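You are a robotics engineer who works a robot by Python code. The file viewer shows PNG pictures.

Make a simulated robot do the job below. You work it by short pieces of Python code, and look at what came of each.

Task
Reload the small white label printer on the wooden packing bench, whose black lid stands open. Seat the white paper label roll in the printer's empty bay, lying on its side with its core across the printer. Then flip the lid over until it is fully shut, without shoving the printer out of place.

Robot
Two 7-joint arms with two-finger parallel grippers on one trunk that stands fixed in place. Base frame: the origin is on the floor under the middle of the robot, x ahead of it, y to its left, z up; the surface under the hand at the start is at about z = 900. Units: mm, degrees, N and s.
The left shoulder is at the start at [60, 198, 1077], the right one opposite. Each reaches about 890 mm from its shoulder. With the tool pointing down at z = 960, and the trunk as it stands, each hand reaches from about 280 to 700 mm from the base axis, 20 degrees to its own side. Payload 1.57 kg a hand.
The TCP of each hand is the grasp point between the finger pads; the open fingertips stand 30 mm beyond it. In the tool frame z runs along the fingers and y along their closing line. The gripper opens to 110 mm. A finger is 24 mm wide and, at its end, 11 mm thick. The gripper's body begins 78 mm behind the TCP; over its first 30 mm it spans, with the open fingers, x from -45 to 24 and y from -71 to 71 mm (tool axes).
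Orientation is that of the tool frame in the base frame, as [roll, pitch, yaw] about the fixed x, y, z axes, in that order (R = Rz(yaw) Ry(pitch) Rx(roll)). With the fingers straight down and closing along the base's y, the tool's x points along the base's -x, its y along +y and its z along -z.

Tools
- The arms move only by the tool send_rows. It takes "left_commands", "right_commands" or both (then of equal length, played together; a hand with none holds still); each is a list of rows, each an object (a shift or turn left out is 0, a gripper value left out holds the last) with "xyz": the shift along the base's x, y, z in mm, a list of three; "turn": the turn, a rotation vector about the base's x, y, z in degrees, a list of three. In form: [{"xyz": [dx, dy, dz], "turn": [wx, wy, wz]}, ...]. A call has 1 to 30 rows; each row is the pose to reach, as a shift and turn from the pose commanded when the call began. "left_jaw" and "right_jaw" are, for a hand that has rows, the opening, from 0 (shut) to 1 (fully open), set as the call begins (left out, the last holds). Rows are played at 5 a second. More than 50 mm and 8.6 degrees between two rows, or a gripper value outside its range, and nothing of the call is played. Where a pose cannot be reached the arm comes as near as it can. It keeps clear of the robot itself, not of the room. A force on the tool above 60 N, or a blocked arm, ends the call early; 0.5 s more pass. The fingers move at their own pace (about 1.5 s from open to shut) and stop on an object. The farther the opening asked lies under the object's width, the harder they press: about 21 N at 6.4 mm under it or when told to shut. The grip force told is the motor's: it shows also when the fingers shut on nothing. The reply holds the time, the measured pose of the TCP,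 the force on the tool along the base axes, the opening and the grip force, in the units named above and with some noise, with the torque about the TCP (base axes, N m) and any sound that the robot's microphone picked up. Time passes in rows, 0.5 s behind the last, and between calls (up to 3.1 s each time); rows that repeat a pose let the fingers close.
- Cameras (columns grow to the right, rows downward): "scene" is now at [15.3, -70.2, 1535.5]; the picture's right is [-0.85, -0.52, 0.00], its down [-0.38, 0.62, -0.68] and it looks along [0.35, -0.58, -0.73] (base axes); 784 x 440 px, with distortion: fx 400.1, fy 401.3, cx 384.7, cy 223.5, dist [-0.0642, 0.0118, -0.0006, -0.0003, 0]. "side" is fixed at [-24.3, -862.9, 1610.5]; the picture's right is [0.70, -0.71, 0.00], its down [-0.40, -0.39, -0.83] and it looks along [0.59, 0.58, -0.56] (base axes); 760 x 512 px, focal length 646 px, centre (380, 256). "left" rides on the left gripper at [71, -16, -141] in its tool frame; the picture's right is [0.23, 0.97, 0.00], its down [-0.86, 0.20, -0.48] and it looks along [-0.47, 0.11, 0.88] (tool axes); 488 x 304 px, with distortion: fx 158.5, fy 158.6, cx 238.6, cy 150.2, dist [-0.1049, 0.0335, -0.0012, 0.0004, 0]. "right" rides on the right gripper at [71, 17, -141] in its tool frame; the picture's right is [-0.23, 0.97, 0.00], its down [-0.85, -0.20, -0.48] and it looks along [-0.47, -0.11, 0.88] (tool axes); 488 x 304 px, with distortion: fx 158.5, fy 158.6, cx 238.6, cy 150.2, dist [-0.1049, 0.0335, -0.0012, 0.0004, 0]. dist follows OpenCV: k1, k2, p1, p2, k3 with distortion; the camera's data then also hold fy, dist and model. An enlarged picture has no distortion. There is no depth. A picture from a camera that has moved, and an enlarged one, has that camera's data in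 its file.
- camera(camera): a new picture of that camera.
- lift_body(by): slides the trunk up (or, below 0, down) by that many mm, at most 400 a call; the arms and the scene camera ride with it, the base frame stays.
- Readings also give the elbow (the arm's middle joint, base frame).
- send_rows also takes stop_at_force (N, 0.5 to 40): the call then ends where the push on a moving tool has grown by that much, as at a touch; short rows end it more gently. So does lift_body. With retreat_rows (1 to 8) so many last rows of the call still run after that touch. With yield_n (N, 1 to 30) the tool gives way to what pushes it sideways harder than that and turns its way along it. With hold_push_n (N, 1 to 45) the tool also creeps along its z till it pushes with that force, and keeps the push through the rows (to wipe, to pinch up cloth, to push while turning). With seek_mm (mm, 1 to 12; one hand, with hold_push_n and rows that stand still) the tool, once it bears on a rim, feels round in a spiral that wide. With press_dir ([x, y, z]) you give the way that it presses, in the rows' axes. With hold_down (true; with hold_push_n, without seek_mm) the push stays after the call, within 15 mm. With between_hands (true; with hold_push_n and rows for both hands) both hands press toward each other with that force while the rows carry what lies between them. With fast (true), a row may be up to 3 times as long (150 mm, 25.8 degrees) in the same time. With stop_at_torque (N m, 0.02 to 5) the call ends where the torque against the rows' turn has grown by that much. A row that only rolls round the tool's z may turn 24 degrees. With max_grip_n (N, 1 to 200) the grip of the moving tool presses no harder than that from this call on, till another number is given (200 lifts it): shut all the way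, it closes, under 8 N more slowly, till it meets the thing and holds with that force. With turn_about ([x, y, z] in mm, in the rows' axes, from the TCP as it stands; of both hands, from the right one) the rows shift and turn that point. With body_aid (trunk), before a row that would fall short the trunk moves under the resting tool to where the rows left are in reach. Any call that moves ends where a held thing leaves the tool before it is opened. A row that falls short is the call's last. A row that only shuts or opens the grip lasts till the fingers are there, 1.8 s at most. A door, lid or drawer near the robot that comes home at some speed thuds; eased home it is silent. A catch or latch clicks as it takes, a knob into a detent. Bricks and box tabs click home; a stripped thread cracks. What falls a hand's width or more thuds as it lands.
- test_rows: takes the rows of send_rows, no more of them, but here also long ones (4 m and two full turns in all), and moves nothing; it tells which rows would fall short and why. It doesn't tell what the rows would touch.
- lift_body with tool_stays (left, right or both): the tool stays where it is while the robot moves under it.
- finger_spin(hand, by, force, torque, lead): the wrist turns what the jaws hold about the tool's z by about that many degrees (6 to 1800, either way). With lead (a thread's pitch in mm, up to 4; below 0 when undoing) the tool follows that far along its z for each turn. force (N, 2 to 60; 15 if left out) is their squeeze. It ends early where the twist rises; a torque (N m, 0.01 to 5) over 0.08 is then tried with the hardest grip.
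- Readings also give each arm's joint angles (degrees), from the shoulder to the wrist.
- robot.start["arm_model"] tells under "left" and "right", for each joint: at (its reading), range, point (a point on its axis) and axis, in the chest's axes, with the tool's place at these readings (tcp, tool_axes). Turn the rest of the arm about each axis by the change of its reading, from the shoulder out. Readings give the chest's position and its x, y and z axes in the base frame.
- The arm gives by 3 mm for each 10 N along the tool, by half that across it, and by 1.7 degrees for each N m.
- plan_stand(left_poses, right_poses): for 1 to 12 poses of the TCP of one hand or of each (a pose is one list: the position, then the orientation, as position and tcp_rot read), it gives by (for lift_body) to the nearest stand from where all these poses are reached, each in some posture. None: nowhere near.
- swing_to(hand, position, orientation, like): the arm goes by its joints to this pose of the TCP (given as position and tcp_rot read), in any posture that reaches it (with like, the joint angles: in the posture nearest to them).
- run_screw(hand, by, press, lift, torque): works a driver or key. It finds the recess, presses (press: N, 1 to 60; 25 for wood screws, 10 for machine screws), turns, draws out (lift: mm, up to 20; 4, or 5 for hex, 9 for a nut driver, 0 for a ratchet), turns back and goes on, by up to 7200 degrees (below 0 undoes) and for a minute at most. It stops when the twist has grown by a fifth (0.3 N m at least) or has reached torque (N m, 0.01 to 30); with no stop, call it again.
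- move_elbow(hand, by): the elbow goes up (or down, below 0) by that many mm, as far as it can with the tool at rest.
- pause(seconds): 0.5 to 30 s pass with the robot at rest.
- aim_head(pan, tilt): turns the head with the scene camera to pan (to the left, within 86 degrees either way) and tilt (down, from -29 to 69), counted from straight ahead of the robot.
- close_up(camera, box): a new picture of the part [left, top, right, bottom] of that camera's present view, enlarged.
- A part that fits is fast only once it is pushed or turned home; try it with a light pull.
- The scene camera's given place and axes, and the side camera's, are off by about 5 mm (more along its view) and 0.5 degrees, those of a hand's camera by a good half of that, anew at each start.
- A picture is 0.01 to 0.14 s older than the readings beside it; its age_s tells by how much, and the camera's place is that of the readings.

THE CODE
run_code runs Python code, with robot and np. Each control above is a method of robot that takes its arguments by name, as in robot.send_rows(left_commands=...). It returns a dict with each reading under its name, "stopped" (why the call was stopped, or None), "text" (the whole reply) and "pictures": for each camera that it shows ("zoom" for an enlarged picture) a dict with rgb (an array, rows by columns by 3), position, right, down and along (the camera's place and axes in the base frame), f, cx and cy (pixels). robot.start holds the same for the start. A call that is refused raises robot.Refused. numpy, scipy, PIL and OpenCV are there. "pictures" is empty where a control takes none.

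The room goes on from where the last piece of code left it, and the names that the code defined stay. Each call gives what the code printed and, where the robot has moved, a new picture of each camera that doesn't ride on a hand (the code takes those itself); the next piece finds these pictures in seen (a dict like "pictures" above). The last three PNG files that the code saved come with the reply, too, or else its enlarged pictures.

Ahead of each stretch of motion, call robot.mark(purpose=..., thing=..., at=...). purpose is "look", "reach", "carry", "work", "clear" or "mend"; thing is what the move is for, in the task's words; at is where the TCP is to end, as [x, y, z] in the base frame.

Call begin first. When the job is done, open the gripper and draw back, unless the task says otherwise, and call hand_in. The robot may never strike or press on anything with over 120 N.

Request:
begin()

```text
The code runs in /workdir/runs/start0.
time_s: 0.0
left_position: [548.8, 198.9, 1085.8]
left_tcp_rot: [-179.9, 0.0, 180.0]
left_ft_force: [-0.3, -0.4, 0.4]
left_torque: [-0.01, -0.02, -0.01]
left_finger_gap: 110.0
left_grip_force: 0.1
left_joint angles: [-34.0, 27.5, -34.6, 77.0, -4.9, 80.7, 3.3]
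left_elbow: [211.1, 215.4, 1347.2]
right_position: [434.1, -198.2, 1085.7]
right_tcp_rot: [180.0, -0.1, 179.9]
right_ft_force: [-1.0, -0.3, -0.1]
right_torque: [0.01, -0.01, -0.01]
right_finger_gap: 110.2
right_grip_force: 0.1
right_joint angles: [20.1, 3.5, 34.5, 104.9, -21.9, 78.2, 20.1]
right_elbow: [112.1, -303.5, 1365.3]
trunk travel left (down, up): [-525.0, 65.0]
chest position: [1.3, -0.7, 1076.4]
chest axes: [[1.0, 0.0, -0.0016], [0.0, 1.0, 0.0002], [0.0016, -0.0002, 1.0]]
head pan, tilt: [-58.5, 47.1]
at 0 s; pictures: scene, side
```

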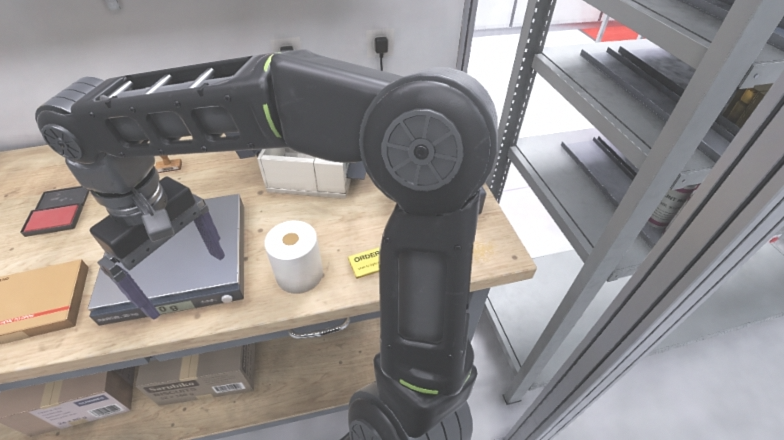

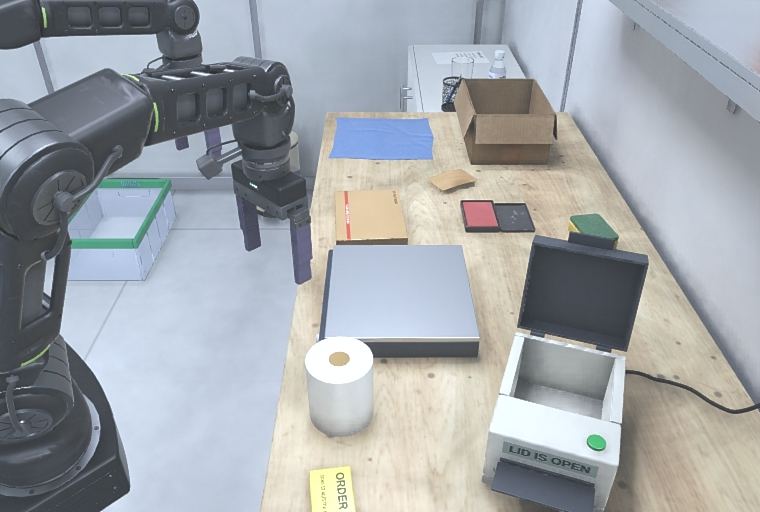

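```python
from PIL import Image
import cv2
print({k:(v if k not in('pictures','text') else '') for k,v in robot.start.items()})
def save(p,n): Image.fromarray(np.asarray(p['rgb']).astype(np.uint8)).save(n)
z1=robot.close_up(camera='side',box=[460,220,700,512])
z2=robot.close_up(camera='side',box=[280,320,410,450])
z3=robot.close_up(camera='scene',box=[230,130,390,310])
for z in (z1,z2,z3):
    p=z['pictures']['zoom']; print({k:(v if k!='rgb' else v.shape) for k,v in p.items()})
for k,p in robot.start['pictures'].items(): print(k,{k:(v if k!='rgb' else v.shape) for k,v in p.items()})
```

```text
{'stopped': None, 'text': '', 'time_s': 0.0, 'left_position': [548.8, 198.9, 1085.8], 'left_tcp_rot': [-179.9, 0.0, 180.0], 'left_ft_force': [-0.3, -0.4, 0.4], 'left_torque': [-0.01, -0.02, -0.01], 'left_finger_gap': 110.0, 'left_grip_force': 0.1, 'left_joint angles': [-34.0, 27.5, -34.6, 77.0, -4.9, 80.7, 3.3], 'left_elbow': [211.1, 215.4, 1347.2], 'right_position': [434.1, -198.2, 1085.7], 'right_tcp_rot': [180.0, -0.1, 179.9], 'right_ft_force': [-1.0, -0.3, -0.1], 'right_torque': [0.01, -0.01, -0.01], 'right_finger_gap': 110.2, 'right_grip_force': 0.1, 'right_joint angles': [20.1, 3.5, 34.5, 104.9, -21.9, 78.2, 20.1], 'right_elbow': [112.1, -303.5, 1365.3], 'trunk travel left (down, up)': [-525.0, 65.0], 'chest position': [1.3, -0.7, 1076.4], 'chest axes': [[1.0, 0.0, -0.0016], [0.0, 1.0, 0.0002], [0.0016, -0.0002, 1.0]], 'head pan, tilt': [-58.5, 47.1], 'pictures': '', 'arm_model': {'left': {'at': [-34.04, 27.47, -34.57, 76.96, -4.93, 80.75, 3.31], 'range': [[-129.0, 129.0], [-84.0, 118.0], [-147.0, 147.0], [2.0, 147.0], [-164.0, 164.0], [-81.0, 81.0], [-172.0, 172.0]], 'point': [[58.5, 143.6, -150.3], [58.3, 198.6, 0.3], [93.5, 204.3, 85.5], [208.9, 215.0, 270.9], [320.4, 211.7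, 289.4], [545.0, 198.7, 253.3], [545.2, 198.7, 183.3]], 'axis': [[-0.0015, 0.3431, 0.9393], [0.5603, 0.7783, -0.2834], [-0.3808, -0.0619, -0.9226], [0.044, 0.9954, -0.0849], [-0.9857, 0.0571, 0.1585], [0.0578, 0.9983, 0.0], [-0.0024, 0.0001, 1.0]], 'slides': [False, False, False, False, False, False, False], 'tcp': [545.6, 198.7, 10.3], 'tool_axes': [[-1.0, 0.0001, -0.0024], [0.0001, 1.0, -0.0001], [0.0024, -0.0001, -1.0]]}, 'right': {'at': [20.1, 3.54, 34.5, 104.95, -21.89, 78.23, 20.12], 'range': [[-129.0, 129.0], [-84.0, 118.0], [-147.0, 147.0], [2.0, 147.0], [-164.0, 164.0], [-81.0, 81.0], [-172.0, 172.0]], 'point': [[58.5, -143.3, -150.2], [58.3, -198.2, 0.4], [63.5, -231.7, 86.3], [110.6, -300.6, 288.4], [220.2, -274.8, 299.5], [429.7, -198.2, 253.4], [429.8, -198.2, 183.4]], 'axis': [[0.0015, 0.3427, -0.9395], [0.3432, 0.8822, 0.3224], [0.0565, -0.362, 0.9305], [-0.2483, 0.8976, 0.3643], [0.9197, 0.3365, -0.2022], [-0.3438, 0.9391, -0.001], [0.0021, -0.0003, -1.0]], 'slides': [False, False, False, False, False, False, False], 'tcp': [430.2, -198.2, 10.4], 'tool_axes': [[-1.0, 0.0002, -0.0021], [0.0002, 1.0, -0.0003], [0.0021, -0.0003, -1.0]]}}}
{'position': array([ -24.3, -862.9, 1610.5]), 'right': array([ 0.6992, -0.715 ,  0.    ]), 'down': array([-0.4038, -0.3949, -0.8252]), 'along': array([ 0.59  ,  0.577 , -0.5648]), 'f': 1132.6, 'cx': 93.7, 'cy': 63.1, 'age_s': 0.028, 'rgb': (512, 760, 3)}
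{'position': array([ -24.3, -862.9, 1610.5]), 'right': array([ 0.6992, -0.715 ,  0.    ]), 'down': array([-0.4038, -0.3949, -0.8252]), 'along': array([ 0.59  ,  0.577 , -0.5648]), 'f': 2543.9, 'cx': 517.8, 'cy': -252.1, 'age_s': 0.028, 'rgb': (512, 760, 3)}
{'position': array([  15.3,  -70.2, 1535.5]), 'right': array([-0.8522, -0.5232,  0.0012]), 'down': array([-0.3844,  0.6245, -0.6799]), 'along': array([ 0.355 , -0.5799, -0.7333]), 'f': 976.1, 'cx': 576.4, 'cy': 230.2, 'age_s': 0.046, 'rgb': (443, 784, 3)}
scene {'position': array([  15.3,  -70.2, 1535.5]), 'right': array([-0.8522, -0.5232,  0.0012]), 'down': array([-0.3844,  0.6245, -0.6799]), 'along': array([ 0.355 , -0.5799, -0.7333]), 'f': 400.1, 'cx': 384.7, 'cy': 223.5, 'fy': 401.3, 'dist': array([-0.0642,  0.0118, -0.0006, -0.0003,  0.    ]), 'model': 'radial', 'age_s': 0.046, 'rgb': (440, 784, 3)}
right {'position': array([ 361.8, -182. , 1225.2]), 'right': array([2.289e-01, 9.735e-01, 2.000e-04]), 'down': array([ 0.8553, -0.2011,  0.4776]), 'along': array([ 0.465 , -0.1091, -0.8786]), 'f': 158.5, 'cx': 238.6, 'cy': 150.2, 'fy': 158.6, 'dist': array([-0.1049,  0.0335, -0.0012,  0.0004,  0.    ]), 'model': 'radial', 'age_s': 0.021, 'rgb': (304, 488, 3)}
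left {'position': array([ 478.5,  181.1, 1224.3]), 'right': array([-0.2277,  0.9738, -0.0011]), 'down': array([0.8556, 0.2006, 0.4771]), 'along': array([ 0.4648,  0.1077, -0.8788]), 'f': 158.5, 'cx': 238.6, 'cy': 150.2, 'fy': 158.6, 'dist': array([-0.1049,  0.0335, -0.0012,  0.0004,  0.    ]), 'model': 'radial', 'age_s': 0.042, 'rgb': (304, 488, 3)}
side {'position': array([ -24.3, -862.9, 1610.5]), 'right': array([ 0.6992, -0.715 ,  0.    ]), 'down': array([-0.4038, -0.3949, -0.8252]), 'along': array([ 0.59  ,  0.577 , -0.5648]), 'f': 645.9, 'cx': 380.0, 'cy': 256.0, 'age_s': 0.028, 'rgb': (512, 760, 3)}
at 0 s; pictures: 002_zoom.png, 003_zoom.png, 004_zoom.png
```

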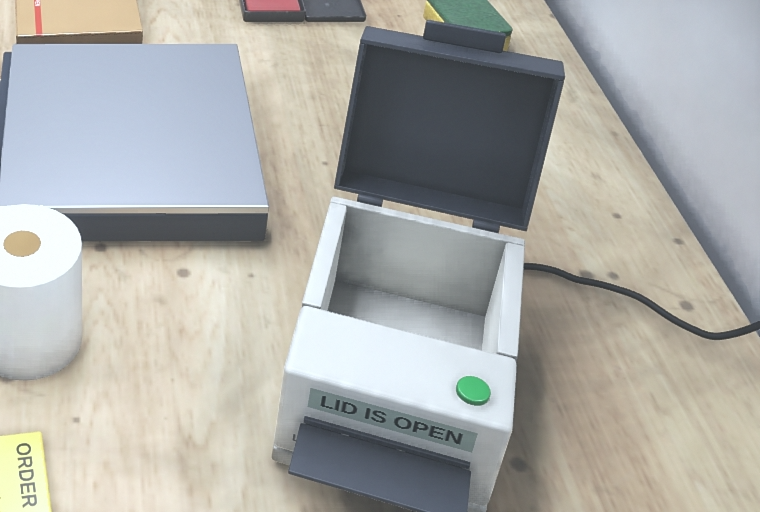

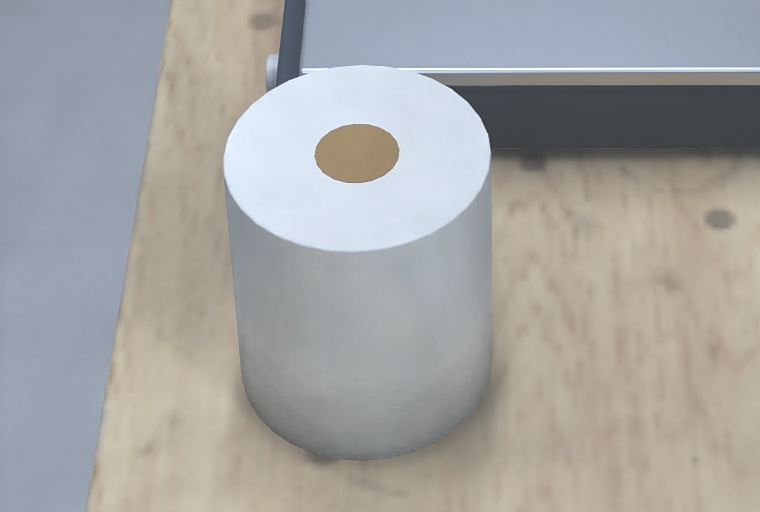

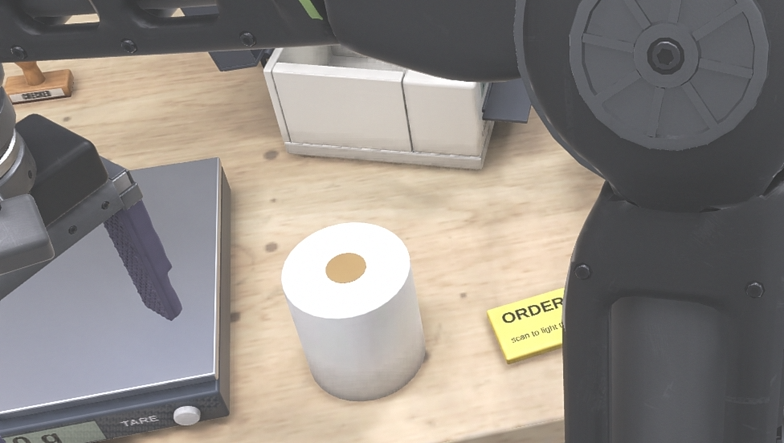

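```python
def ray(p,u,v):
    if 'dist' in p:
        K=np.array([[p['f'],0,p['cx']],[0,p.get('fy',p['f']),p['cy']],[0,0,1]])
        x,y=cv2.undistortPoints(np.array([[[u,v]]],float),K,np.array(p['dist'],float))[0,0]
    else:
        x,y=(u-p['cx'])/p['f'],(v-p['cy'])/p['f']
    d=x*np.array(p['right'])+y*np.array(p['down'])+np.array(p['along'])
    return np.array(p['position'],float),d/np.linalg.norm(d)
def onz(p,u,v,z):
    o,d=ray(p,u,v); return o+d*(z-o[2])/d[2]
def tri(*rs):
    A=np.zeros((3,3));b=np.zeros(3)
    for o,d in rs:
        M=np.eye(3)-np.outer(d,d);A+=M;b+=M@o
    x=np.linalg.solve(A,b)
    return x,[round(float(np.linalg.norm(np.cross(x-o,d))),1) for o,d in rs]
def proj(p,X):
    X=np.array(X,float)-np.array(p['position']); z=X@np.array(p['along']); x=X@np.array(p['right'])/z; y=X@np.array(p['down'])/z
    if 'dist' in p:
        k1,k2,p1,p2,k3=p['dist']; r2=x*x+y*y; s=1+k1*r2+k2*r2*r2
        x,y=x*s+2*p1*x*y+p2*(r2+2*x*x), y*s+p1*(r2+2*y*y)+2*p2*x*y
    return np.array([p['cx']+p['f']*x,p['cy']+p.get('fy',p['f'])*y])
np.set_printoptions(precision=1,suppress=True)
P1,P2,P3=[z['pictures']['zoom'] for z in (z1,z2,z3)]
print('roll top',tri(ray(P2,357,153),ray(P3,345.5,268)))
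print('printer rear-left top',tri(ray(P1,331,199),ray(P3,264,66)))
print('printer seam top',tri(ray(P1,303,304),ray(P3,403,72)))
print('printer front-left bottom',tri(ray(P1,273,460),ray(P3,483,169)))
print('scale corner top',tri(ray(P1,267,207),ray(P3,220,158)))
S=robot.start['pictures']['side'];C=robot.start['pictures']['scene']
print('note corner',tri(ray(S,352,467),ray(P3,487,311)),tri(ray(S,310,470),ray(P3,508,361)))
print('knot',tri(ray(P1,183,273),ray(P3,271,247)))
r=robot.camera(camera='right');R0=r['pictures']['right']
Image.fromarray(R0['rgb']).resize((1464,912),Image.LANCZOS).save('r.png')
```

```text
roll top (array([ 396.4, -373.8, 1001.5]), [0.4, 0.4])
printer rear-left top (array([ 608.2, -514.3, 1002.8]), [1.8, 1.8])
printer seam top (array([ 494.9, -567.9, 1006.8]), [2.1, 2.1])
printer front-left bottom (array([ 439.1, -592.9,  901.4]), [0.8, 0.8])
scale corner top (array([ 618. , -447.4,  943.4]), [0.7, 0.7])
note corner (array([ 338.3, -456.1,  901.4]), [0.8, 0.8]) (array([ 294.7, -422.2,  904.5]), [1.3, 1.3])
knot (array([ 542.8, -417.9,  896.5]), [0.2, 0.2])
at 0 s; pictures: r.png
```

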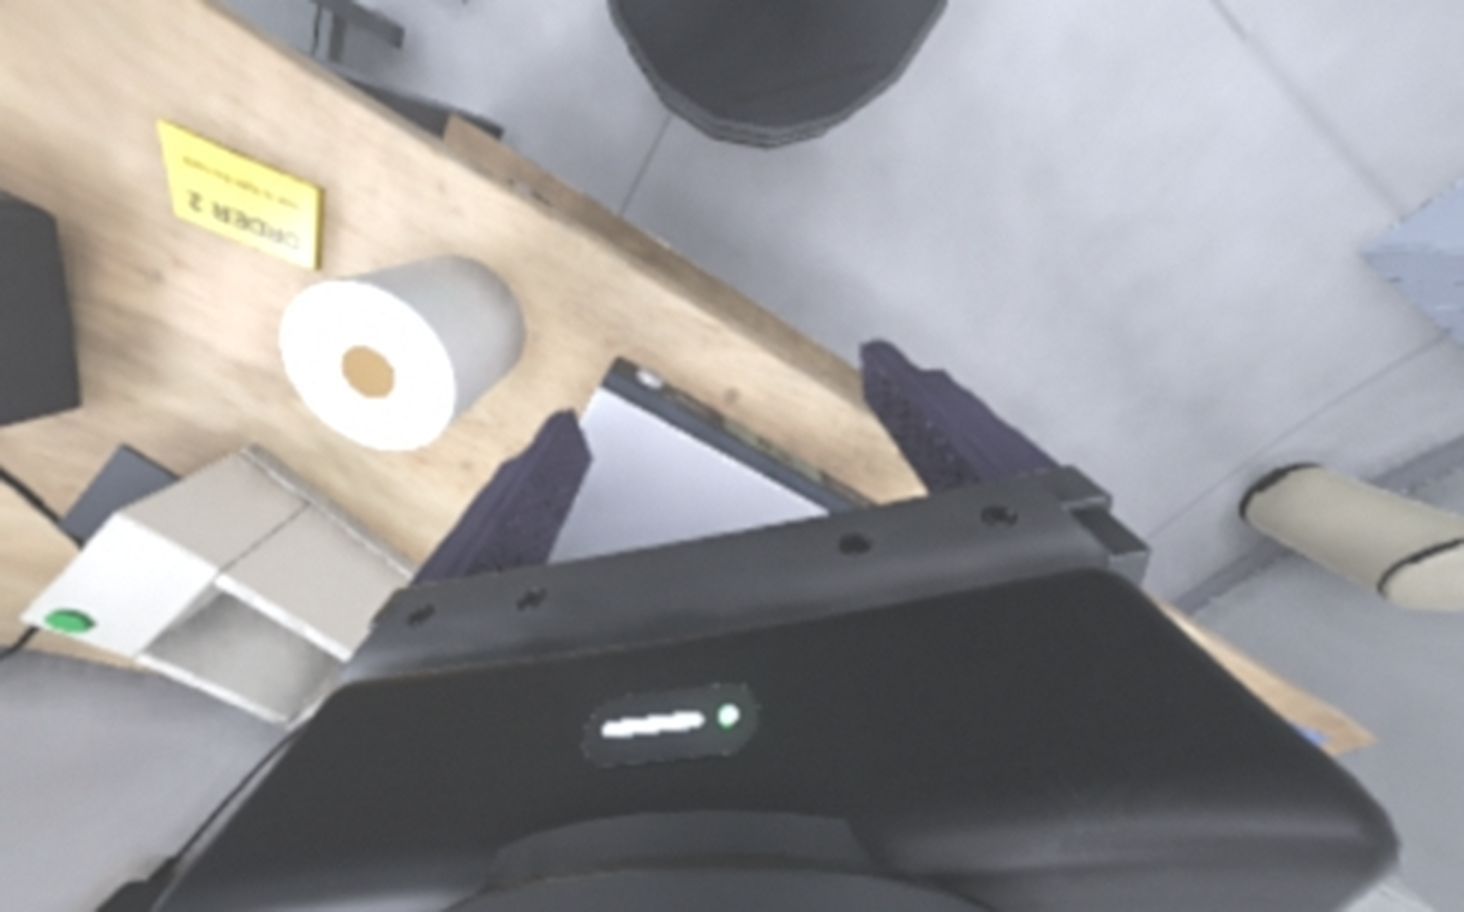

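```python
Z4=robot.close_up(camera='side',box=[485,320,645,440])['pictures']['zoom']
Z5=robot.close_up(camera='side',box=[490,215,680,360])['pictures']['zoom']
Z6=robot.close_up(camera='right',box=[0,130,170,250])['pictures']['zoom']
def up(p,n,s=2): Image.fromarray(p['rgb']).resize((p['rgb'].shape[1]*s,p['rgb'].shape[0]*s),Image.LANCZOS).save(n)
up(Z4,'a.png');up(Z5,'b.png');up(Z6,'c.png',3)
```

```text
at 0 s; pictures: a.png, b.png, c.png
```

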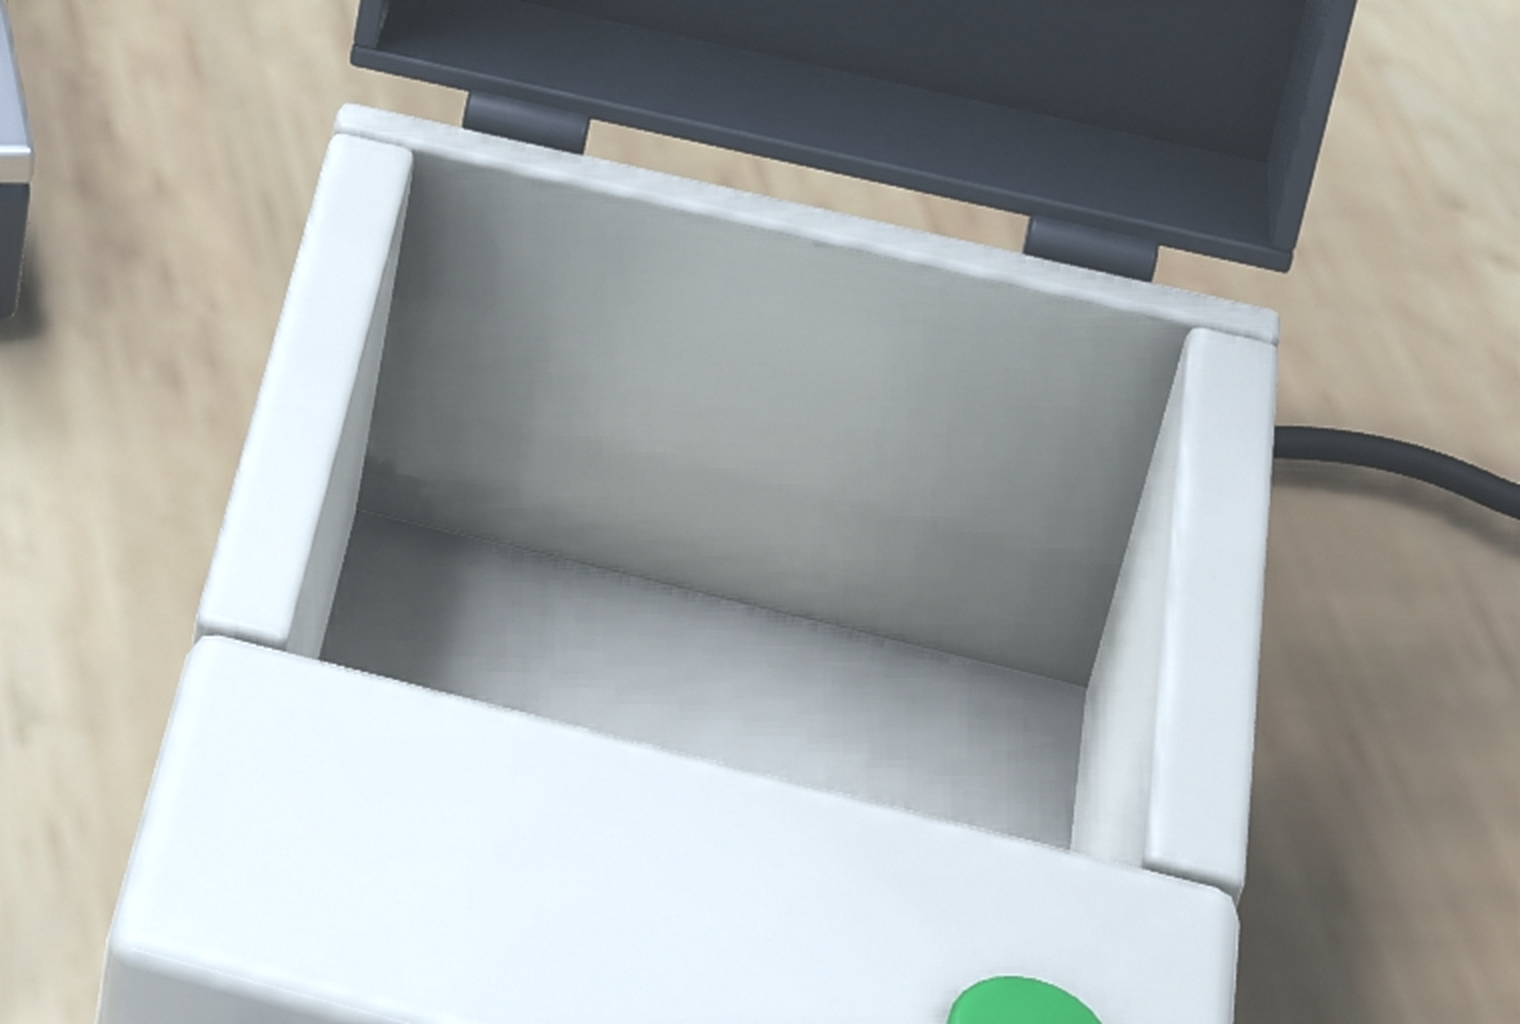

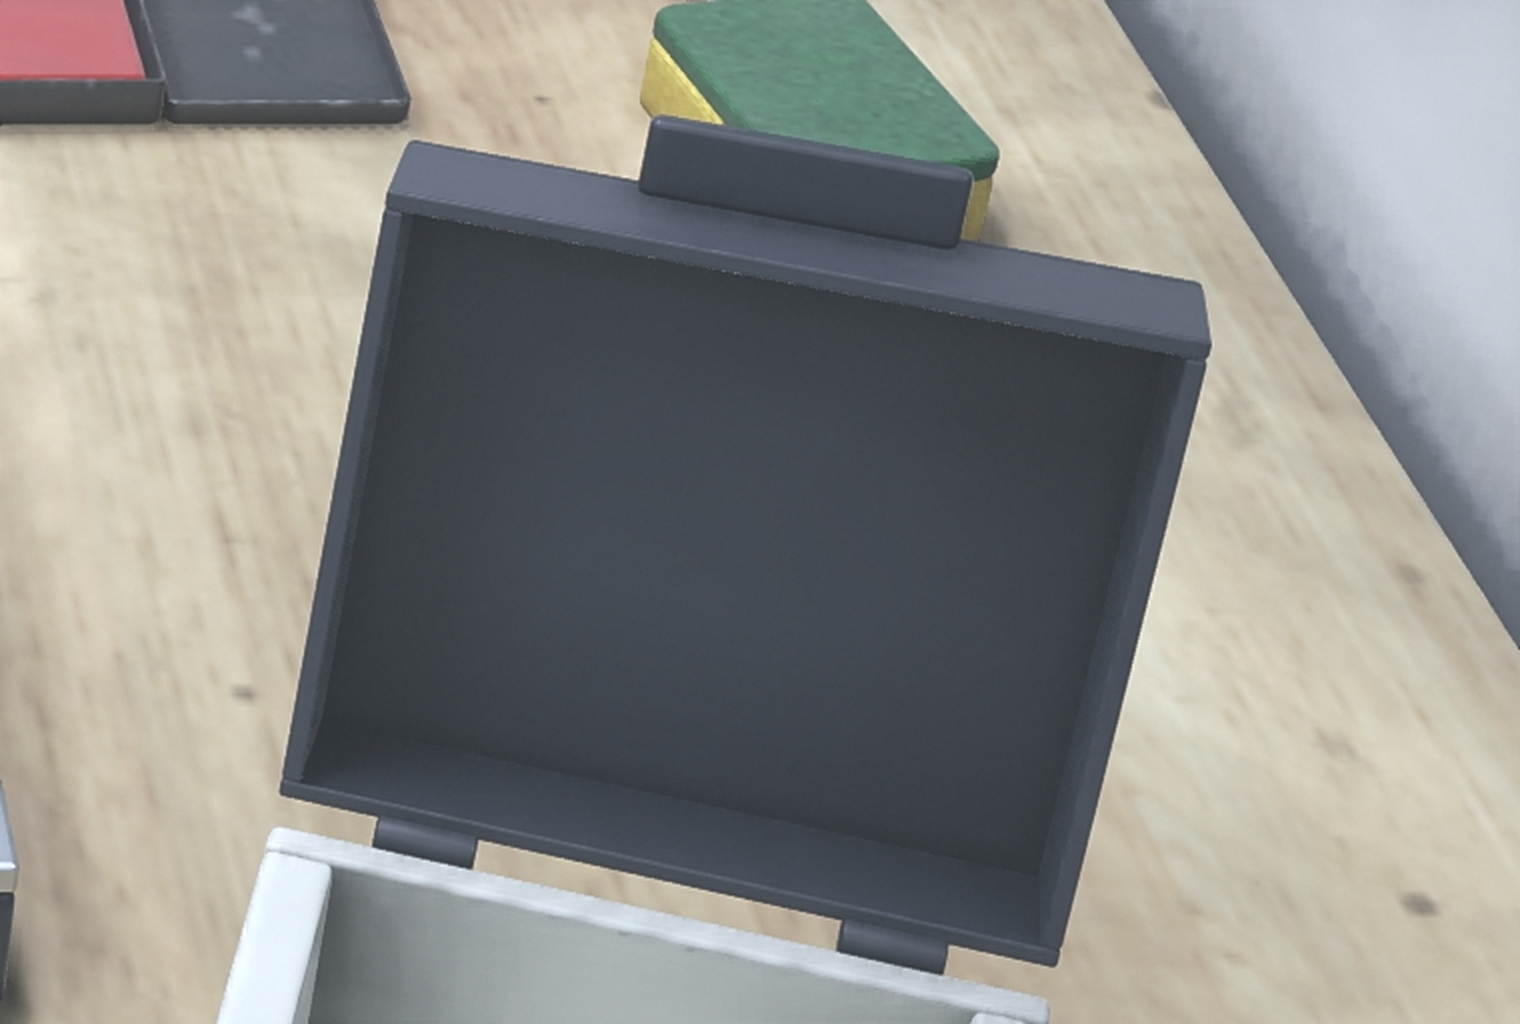

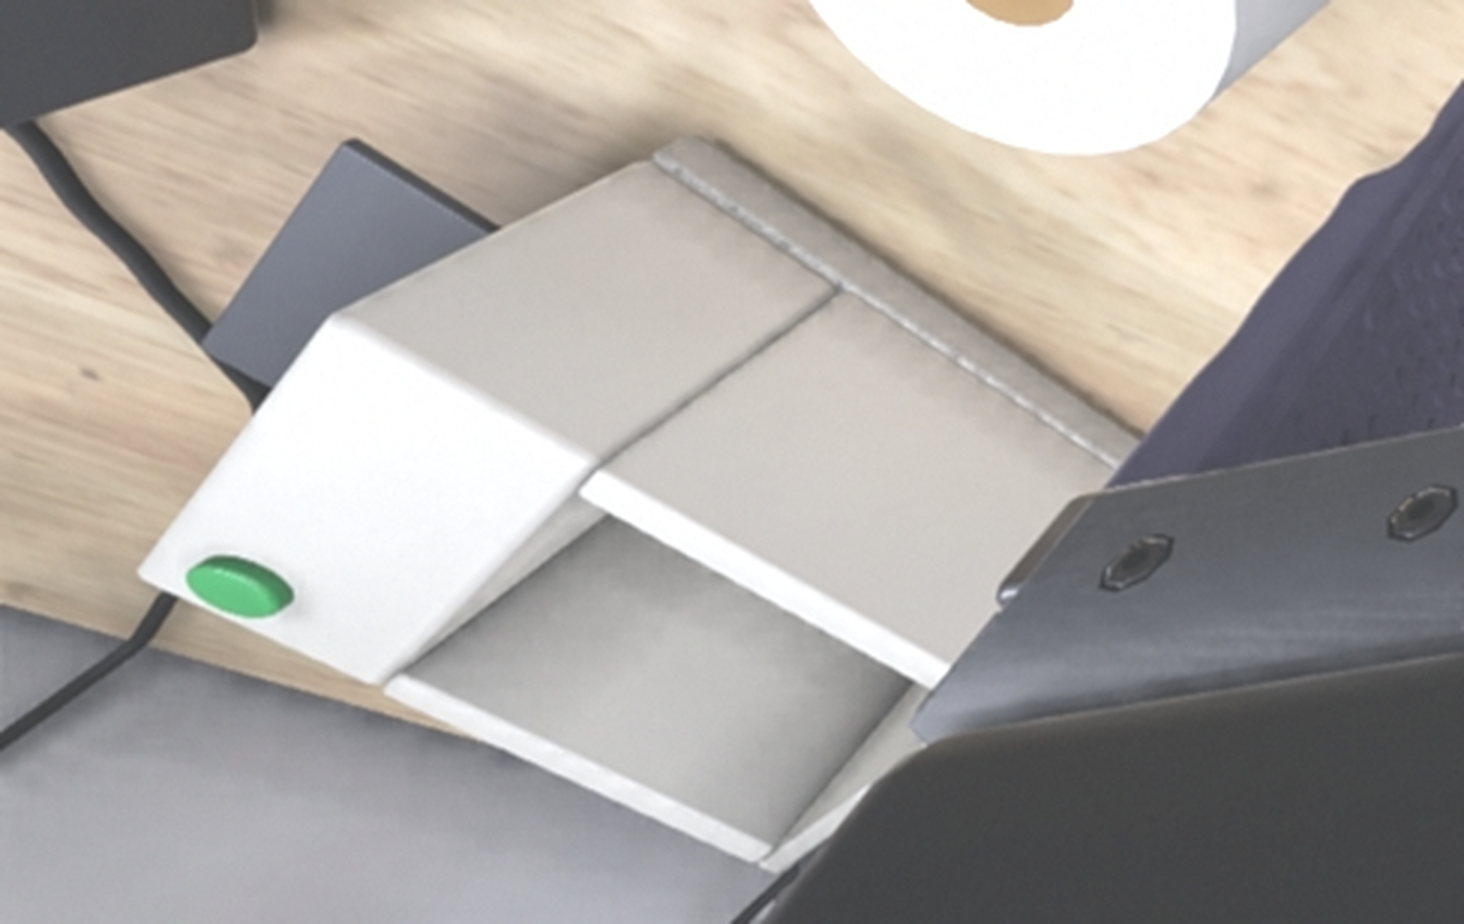

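```python
print('button',tri(ray(P1,473,388),ray(Z6,237/3,589/3)))
print('front-left top',tri(ray(Z4,111/2,945/2),ray(Z6,333/3,318/3)))
print('seam left outer',tri(ray(Z4,200/2,630/2),ray(Z6,597/3,468/3),ray(P3,403,72)))
print('seam right outer',tri(ray(Z4,1243/2,885/2),ray(Z6,380/3,688/3)))
print('rear right seam outer',tri(ray(Z4,1277/2,343/2),ray(Z6,757/3,862/3)))
print('roll',tri(ray(P2,357,153),ray(P3,345.5,268),ray(R0,368/3,371/3)))
for zt in (1000,1004):
    pts={'RLin':(412,150),'RRin':(1187,328),'FLin':(287,640),'FRin':(1145,862),'RLout':(340,104),'RRout':(1279,311),'FLout':(200,625),'FRout':(1243,882),'frontL':(111,945)}
    Q={k:onz(Z4,u/2,v/2,zt) for k,(u,v) in pts.items()}
    print(zt,Q)
    for a,b in (('RLin','RRin'),('FLin','FRin'),('FLin','RLin'),('FRin','RRin'),('RLout','RRout'),('frontL','RLout')):
        d=Q[b]-Q[a];print(a,b,round(np.linalg.norm(d),1),round(np.degrees(np.arctan2(d[1],d[0])),1))
    for k,(u,v) in (('RLin',(357,511)),('RRin',(1087,688))):
        print('floor',tri(ray(Z4,u/2,v/2),(Q[k],np.array([0,0,1.]))))
# roll
for uv in ((223,158),(491,152),(357,65),(355,252)): print(onz(P2,*uv,1001.5), np.linalg.norm(onz(P2,*uv,1001.5)-onz(P2,357,153,1001.5)))
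print(onz(P2,362,460,900),np.linalg.norm((onz(P2,362,460,900)-onz(P2,357,153,1001.5))[:2]))
```

```text
button (array([ 510.4, -693.5, 1004.8]), [0.5, 0.5])
front-left top (array([ 439.2, -592.2, 1000.2]), [0.1, 0.1])
seam left outer (array([ 496.8, -567.5, 1002.8]), [1.6, 3.0, 4.2])
seam right outer (array([ 559.6, -700.9, 1000.4]), [0.6, 0.6])
rear right seam outer (array([ 666.8, -651.8, 1000.2]), [0.3, 0.3])
roll (array([ 395.2, -373.8, 1002.1]), [1.2, 0.5, 1.5])
1000 {'RLin': array([ 610. , -527.6, 1000. ]), 'RRin': array([ 660.5, -639.8, 1000. ]), 'FLin': array([ 504.8, -576.2, 1000. ]), 'FRin': array([ 555. , -688.6, 1000. ]), 'RLout': array([ 611.3, -512.4, 1000. ]), 'RRout': array([ 674.4, -648.4, 1000. ]), 'FLout': array([ 498.2, -565.2, 1000. ]), 'FRout': array([ 561.3, -700.4, 1000. ]), 'frontL': array([ 439.5, -592.1, 1000. ])}
RLin RRin 123.1 -65.8
FLin FRin 123.1 -65.9
FLin RLin 115.9 24.8
FRin RRin 116.3 24.8
RLout RRout 150.0 -65.1
frontL RLout 189.4 24.9
floor (array([ 610.2, -528. ,  916.9]), [0.4, 0.4])
floor (array([ 660.5, -639.9,  918. ]), [0.0, 0.0])
1004 {'RLin': array([ 605.8, -529.8, 1004. ]), 'RRin': array([ 656. , -641.3, 1004. ]), 'FLin': array([ 501.3, -578.1, 1004. ]), 'FRin': array([ 551.2, -689.8, 1004. ]), 'RLout': array([ 607.1, -514.7, 1004. ]), 'RRout': array([ 669.8, -649.9, 1004. ]), 'FLout': array([ 494.7, -567.1, 1004. ]), 'FRout': array([ 557.5, -701.5, 1004. ]), 'frontL': array([ 436.5, -593.9, 1004. ])}
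RLin RRin 122.3 -65.8
FLin FRin 122.3 -65.9
FLin RLin 115.2 24.8
FRin RRin 115.6 24.8
RLout RRout 149.0 -65.1
frontL RLout 188.1 24.9
floor (array([ 606. , -530.2,  921.4]), [0.4, 0.4])
floor (array([ 656.1, -641.3,  922.6]), [0.0, 0.0])
[ 363.1 -342.6 1001.5] 45.90977938733556
[ 429.5 -406.2 1001.5] 46.0776573669916
[ 427.6 -340.3 1001.5] 45.38281955730254
[ 364.7 -407.6 1001.5] 46.7737358792493
[ 363.3 -407.3  900. ] 47.56441418046294
at 0 s; pictures: none, as the robot has not moved
```

```python
Z7=robot.close_up(camera='right',box=[270,100,370,175])['pictures']['zoom']
Z8=robot.close_up(camera='side',box=[185,130,345,295])['pictures']['zoom']
Z9=robot.close_up(camera='scene',box=[70,160,250,330])['pictures']['zoom']
up(Z7,'a.png',3);up(Z8,'b.png');up(Z9,'c.png',2)
```

```text
at 0 s; pictures: a.png, b.png, c.png
```

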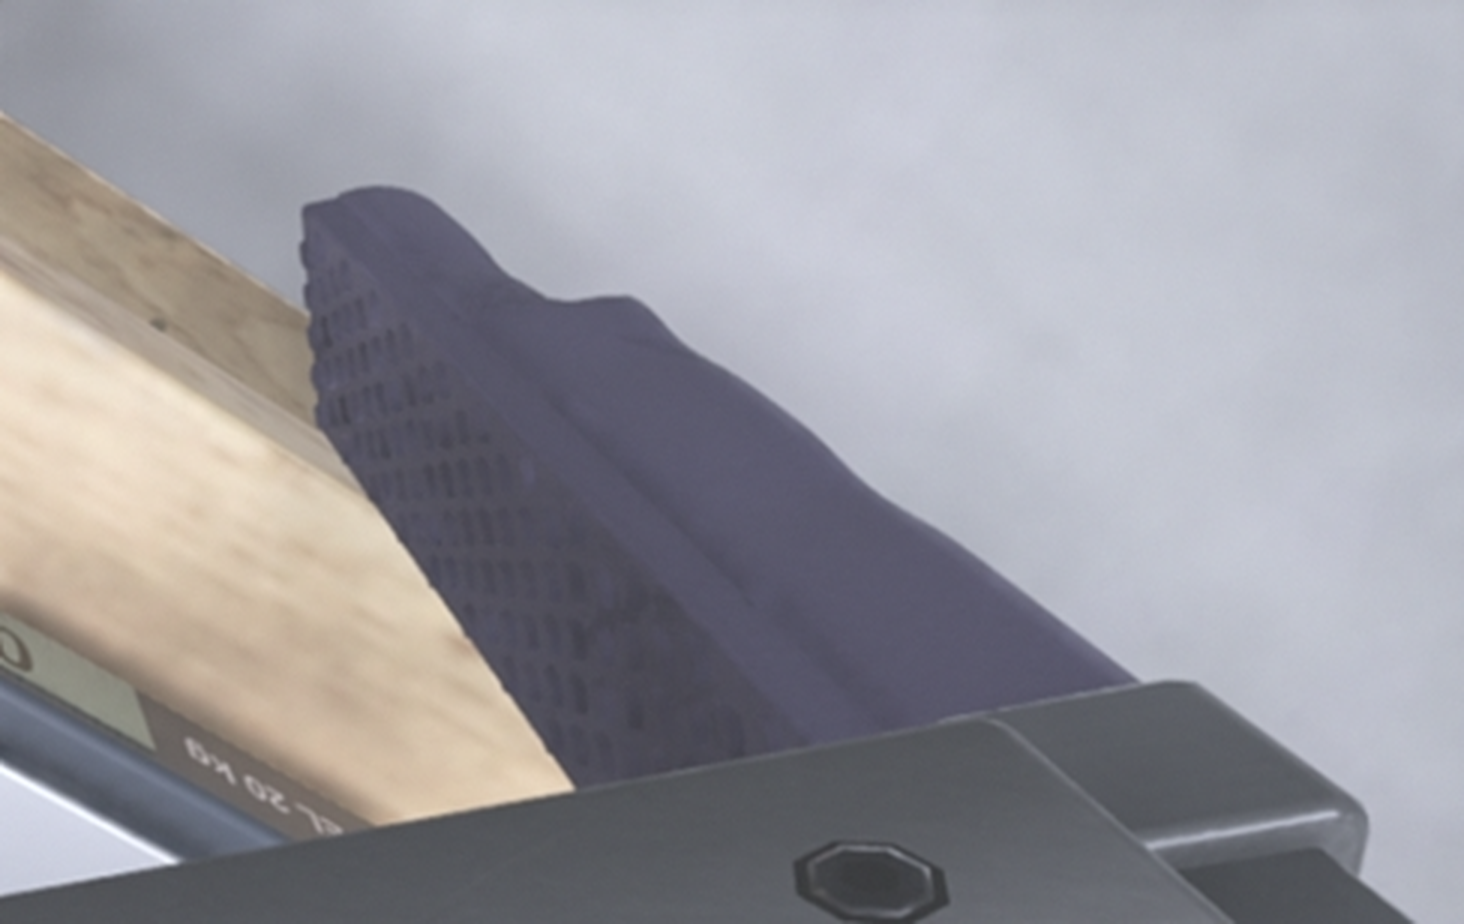

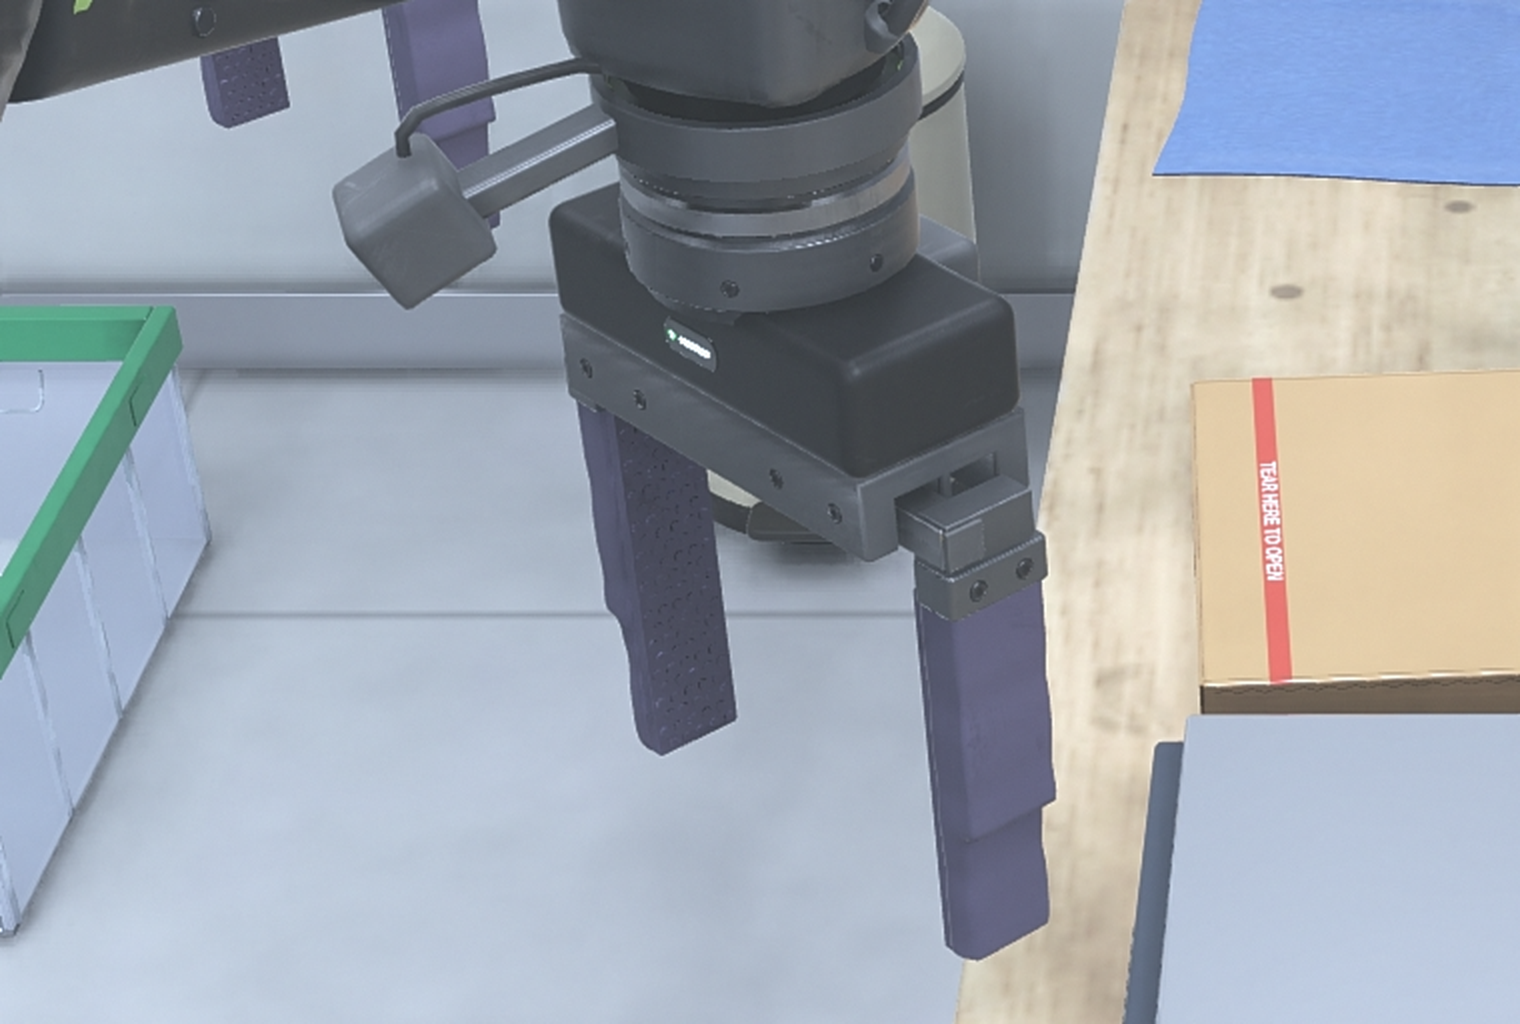

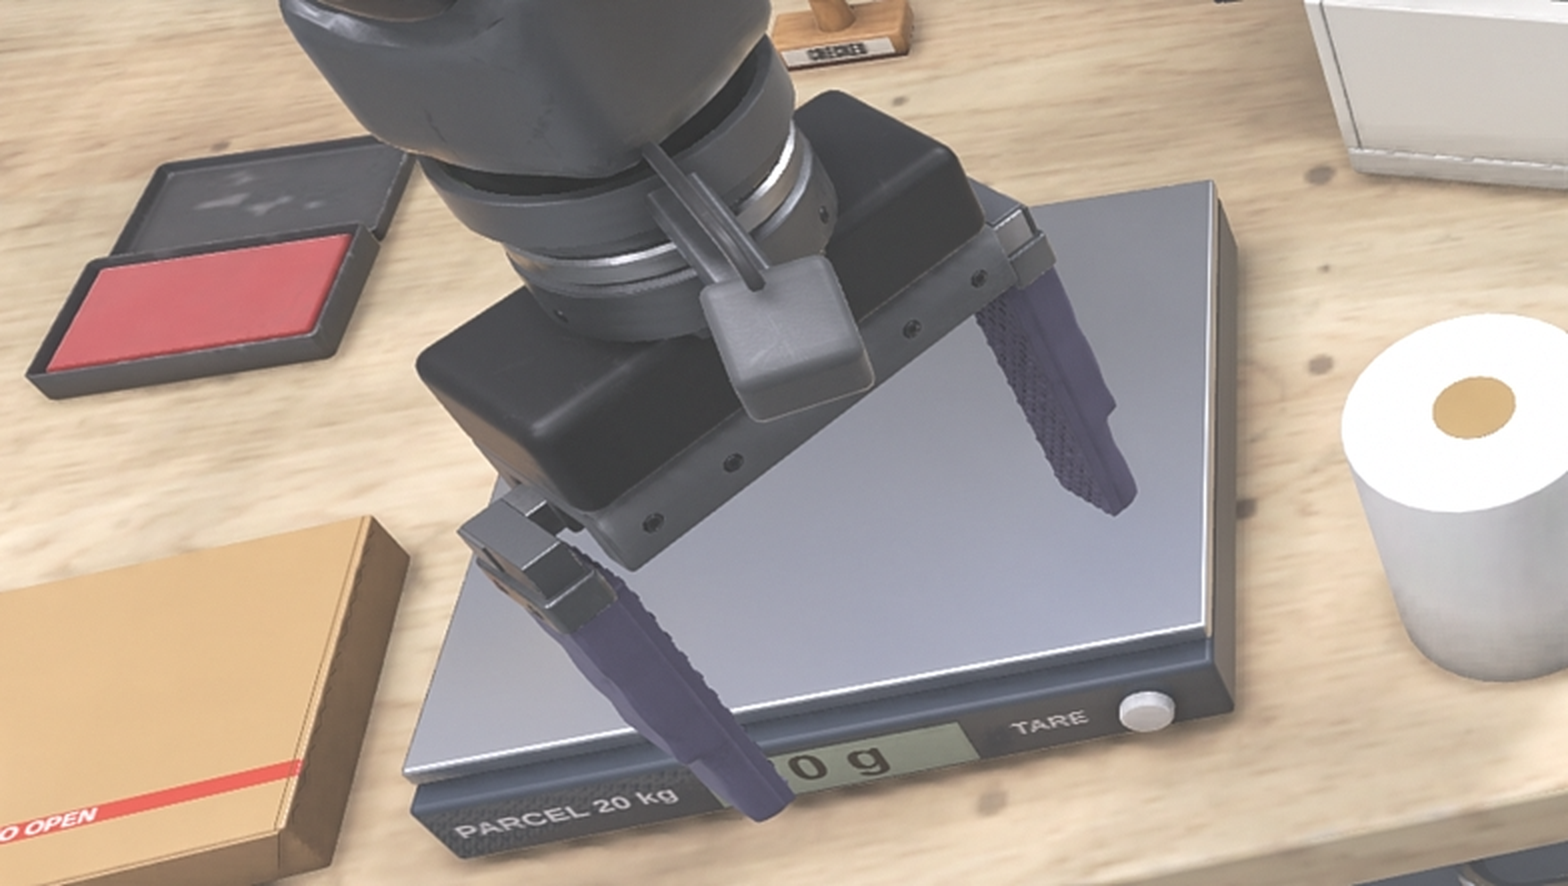

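```python
from scipy.spatial.transform import Rotation as Rot, Slerp
def RM(rpy): return Rot.from_euler('xyz',rpy,degrees=True).as_matrix()
p0=np.array(robot.start['right_position']);Rs=RM(robot.start['right_tcp_rot'])
def onplane(p,u,v,pt,n):
    o,d=ray(p,u,v); return o+d*((pt-o)@n)/(d@n)
for uv in [(303,208),(750,690),(375,186),(430,200),(500,270),(560,301),(628,297),(680,345),(800,425),(880,495),(950,540),(1135,680)]:
    X=onplane(Z7,uv[0]/3,uv[1]/3,p0+Rs[:,0]*12,Rs[:,0]);print(uv,Rs.T@(X-p0))
ang=np.radians(24.7);A=np.array([np.cos(ang),np.sin(ang),0]);B=np.array([np.sin(ang),-np.cos(ang),0]);U=np.array([0,0,1.])
BC=np.array([582.6,-608.0,1000])
def pf(X): X=np.array(X)-BC; return np.array([X@A,X@B,X[2]])
def fp(a,b,z): return BC+a*A+b*B+z*U
print('lid left side')
for n,uv in dict(rimbot=(281,793),rimtop=(386,200),backtop=(410,141)).items(): print(n,pf(onplane(Z5,uv[0]/2,uv[1]/2,fp(0,-75,0),B)))
for n,uv in dict(rimbot=(1058,965),rimtop=(1211,350),backtop=(1201,283)).items(): print(n,pf(onplane(Z5,uv[0]/2,uv[1]/2,fp(0,75,0),B)))
# by known width 150
from scipy.optimize import least_squares
def pair(p,l,r,w):
    f=lambda x:np.r_[proj(p,fp(x[0],x[2]-w/2,x[1]))-np.array(l)/2,proj(p,fp(x[0],x[2]+w/2,x[1]))-np.array(r)/2]
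    s=least_squares(f,[80,50,0]);return s.x,s.fun
print(pair(Z5,(281,793),(1058,965),150));print(pair(Z5,(386,200),(1211,350),150));print(pair(Z5,(408,140),(1203,282),150));print(pair(Z5,(270,827),(1049,998),150))
print('side cam in printer frame',pf(S['position']),'shoulder',pf([60,-198,1077]),'roll',pf([395.5,-373.8,1002]))
print('bench edge',onz(S,262,511,900),onz(S,326,112,900),'back',onz(S,567,112,900),onz(S,759,400,900))
print('scale',onz(S,320,338,943),onz(S,478,338,943),onz(S,462,245,943),onz(S,333,245,943))
print('black box',[onz(R0,u/3,v/3,900) for u,v in ((80,405),(53,210))])
```

```text
(303, 208) [12.  57.6 33.3]
(750, 690) [ 12.   56.9 -56.3]
(375, 186) [12.  64.9 35. ]
(430, 200) [12.  67.8 27.8]
(500, 270) [12.  66.9  7.7]
(560, 301) [12.  68.4 -1.1]
(628, 297) [12.  72.8 -3.1]
(680, 345) [ 12.   72.2 -13.4]
(800, 425) [ 12.   73.  -28.8]
(880, 495) [ 12.   72.4 -39.4]
(950, 540) [ 12.   72.9 -45.8]
(1135, 680) [ 12.   72.9 -61.4]
lid left side
rimbot [ 80.3 -75.   -2.4]
rimtop [111.1 -75.  123.8]
backtop [152.7 -75.  112.4]
rimbot [65.8 75.   9.4]
rimtop [ 97.8  75.  132.5]
backtop [136.6  75.  122.3]
(array([70.9,  5.2,  0.7]), array([-0. ,  0.2,  0. , -0.1]))
(array([102.4, 129.4,   0.6]), array([ 0.1, -0.3, -0.1,  0.3]))
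(array([138.5, 121.4,   0.5]), array([ 0. , -0.2, -0. ,  0.1]))
(array([65.1,  1.2,  0. ]), array([ 0.1, -0.6, -0.1,  0.6]))
side cam in printer frame [-657.9  -22.   610.5] shoulder [-303.5 -590.9   77. ] roll [ -72.1 -291.     2. ]
bench edge [ 217.3 -422.7  900. ] [1135.3  489.4  900. ] back [1622.1   -8.4  900. ] [ 839.4 -797.   900. ]
scale [ 448.  -271.4  943. ] [ 618.5 -445.8  943. ] [ 806.7 -265.4  943. ] [637.4 -92.4 943. ]
black box [array([ 378.7, -706.4,  900. ]), array([ 267.6, -595.1,  900. ])]
at 0 s; pictures: none, as the robot has not moved
```

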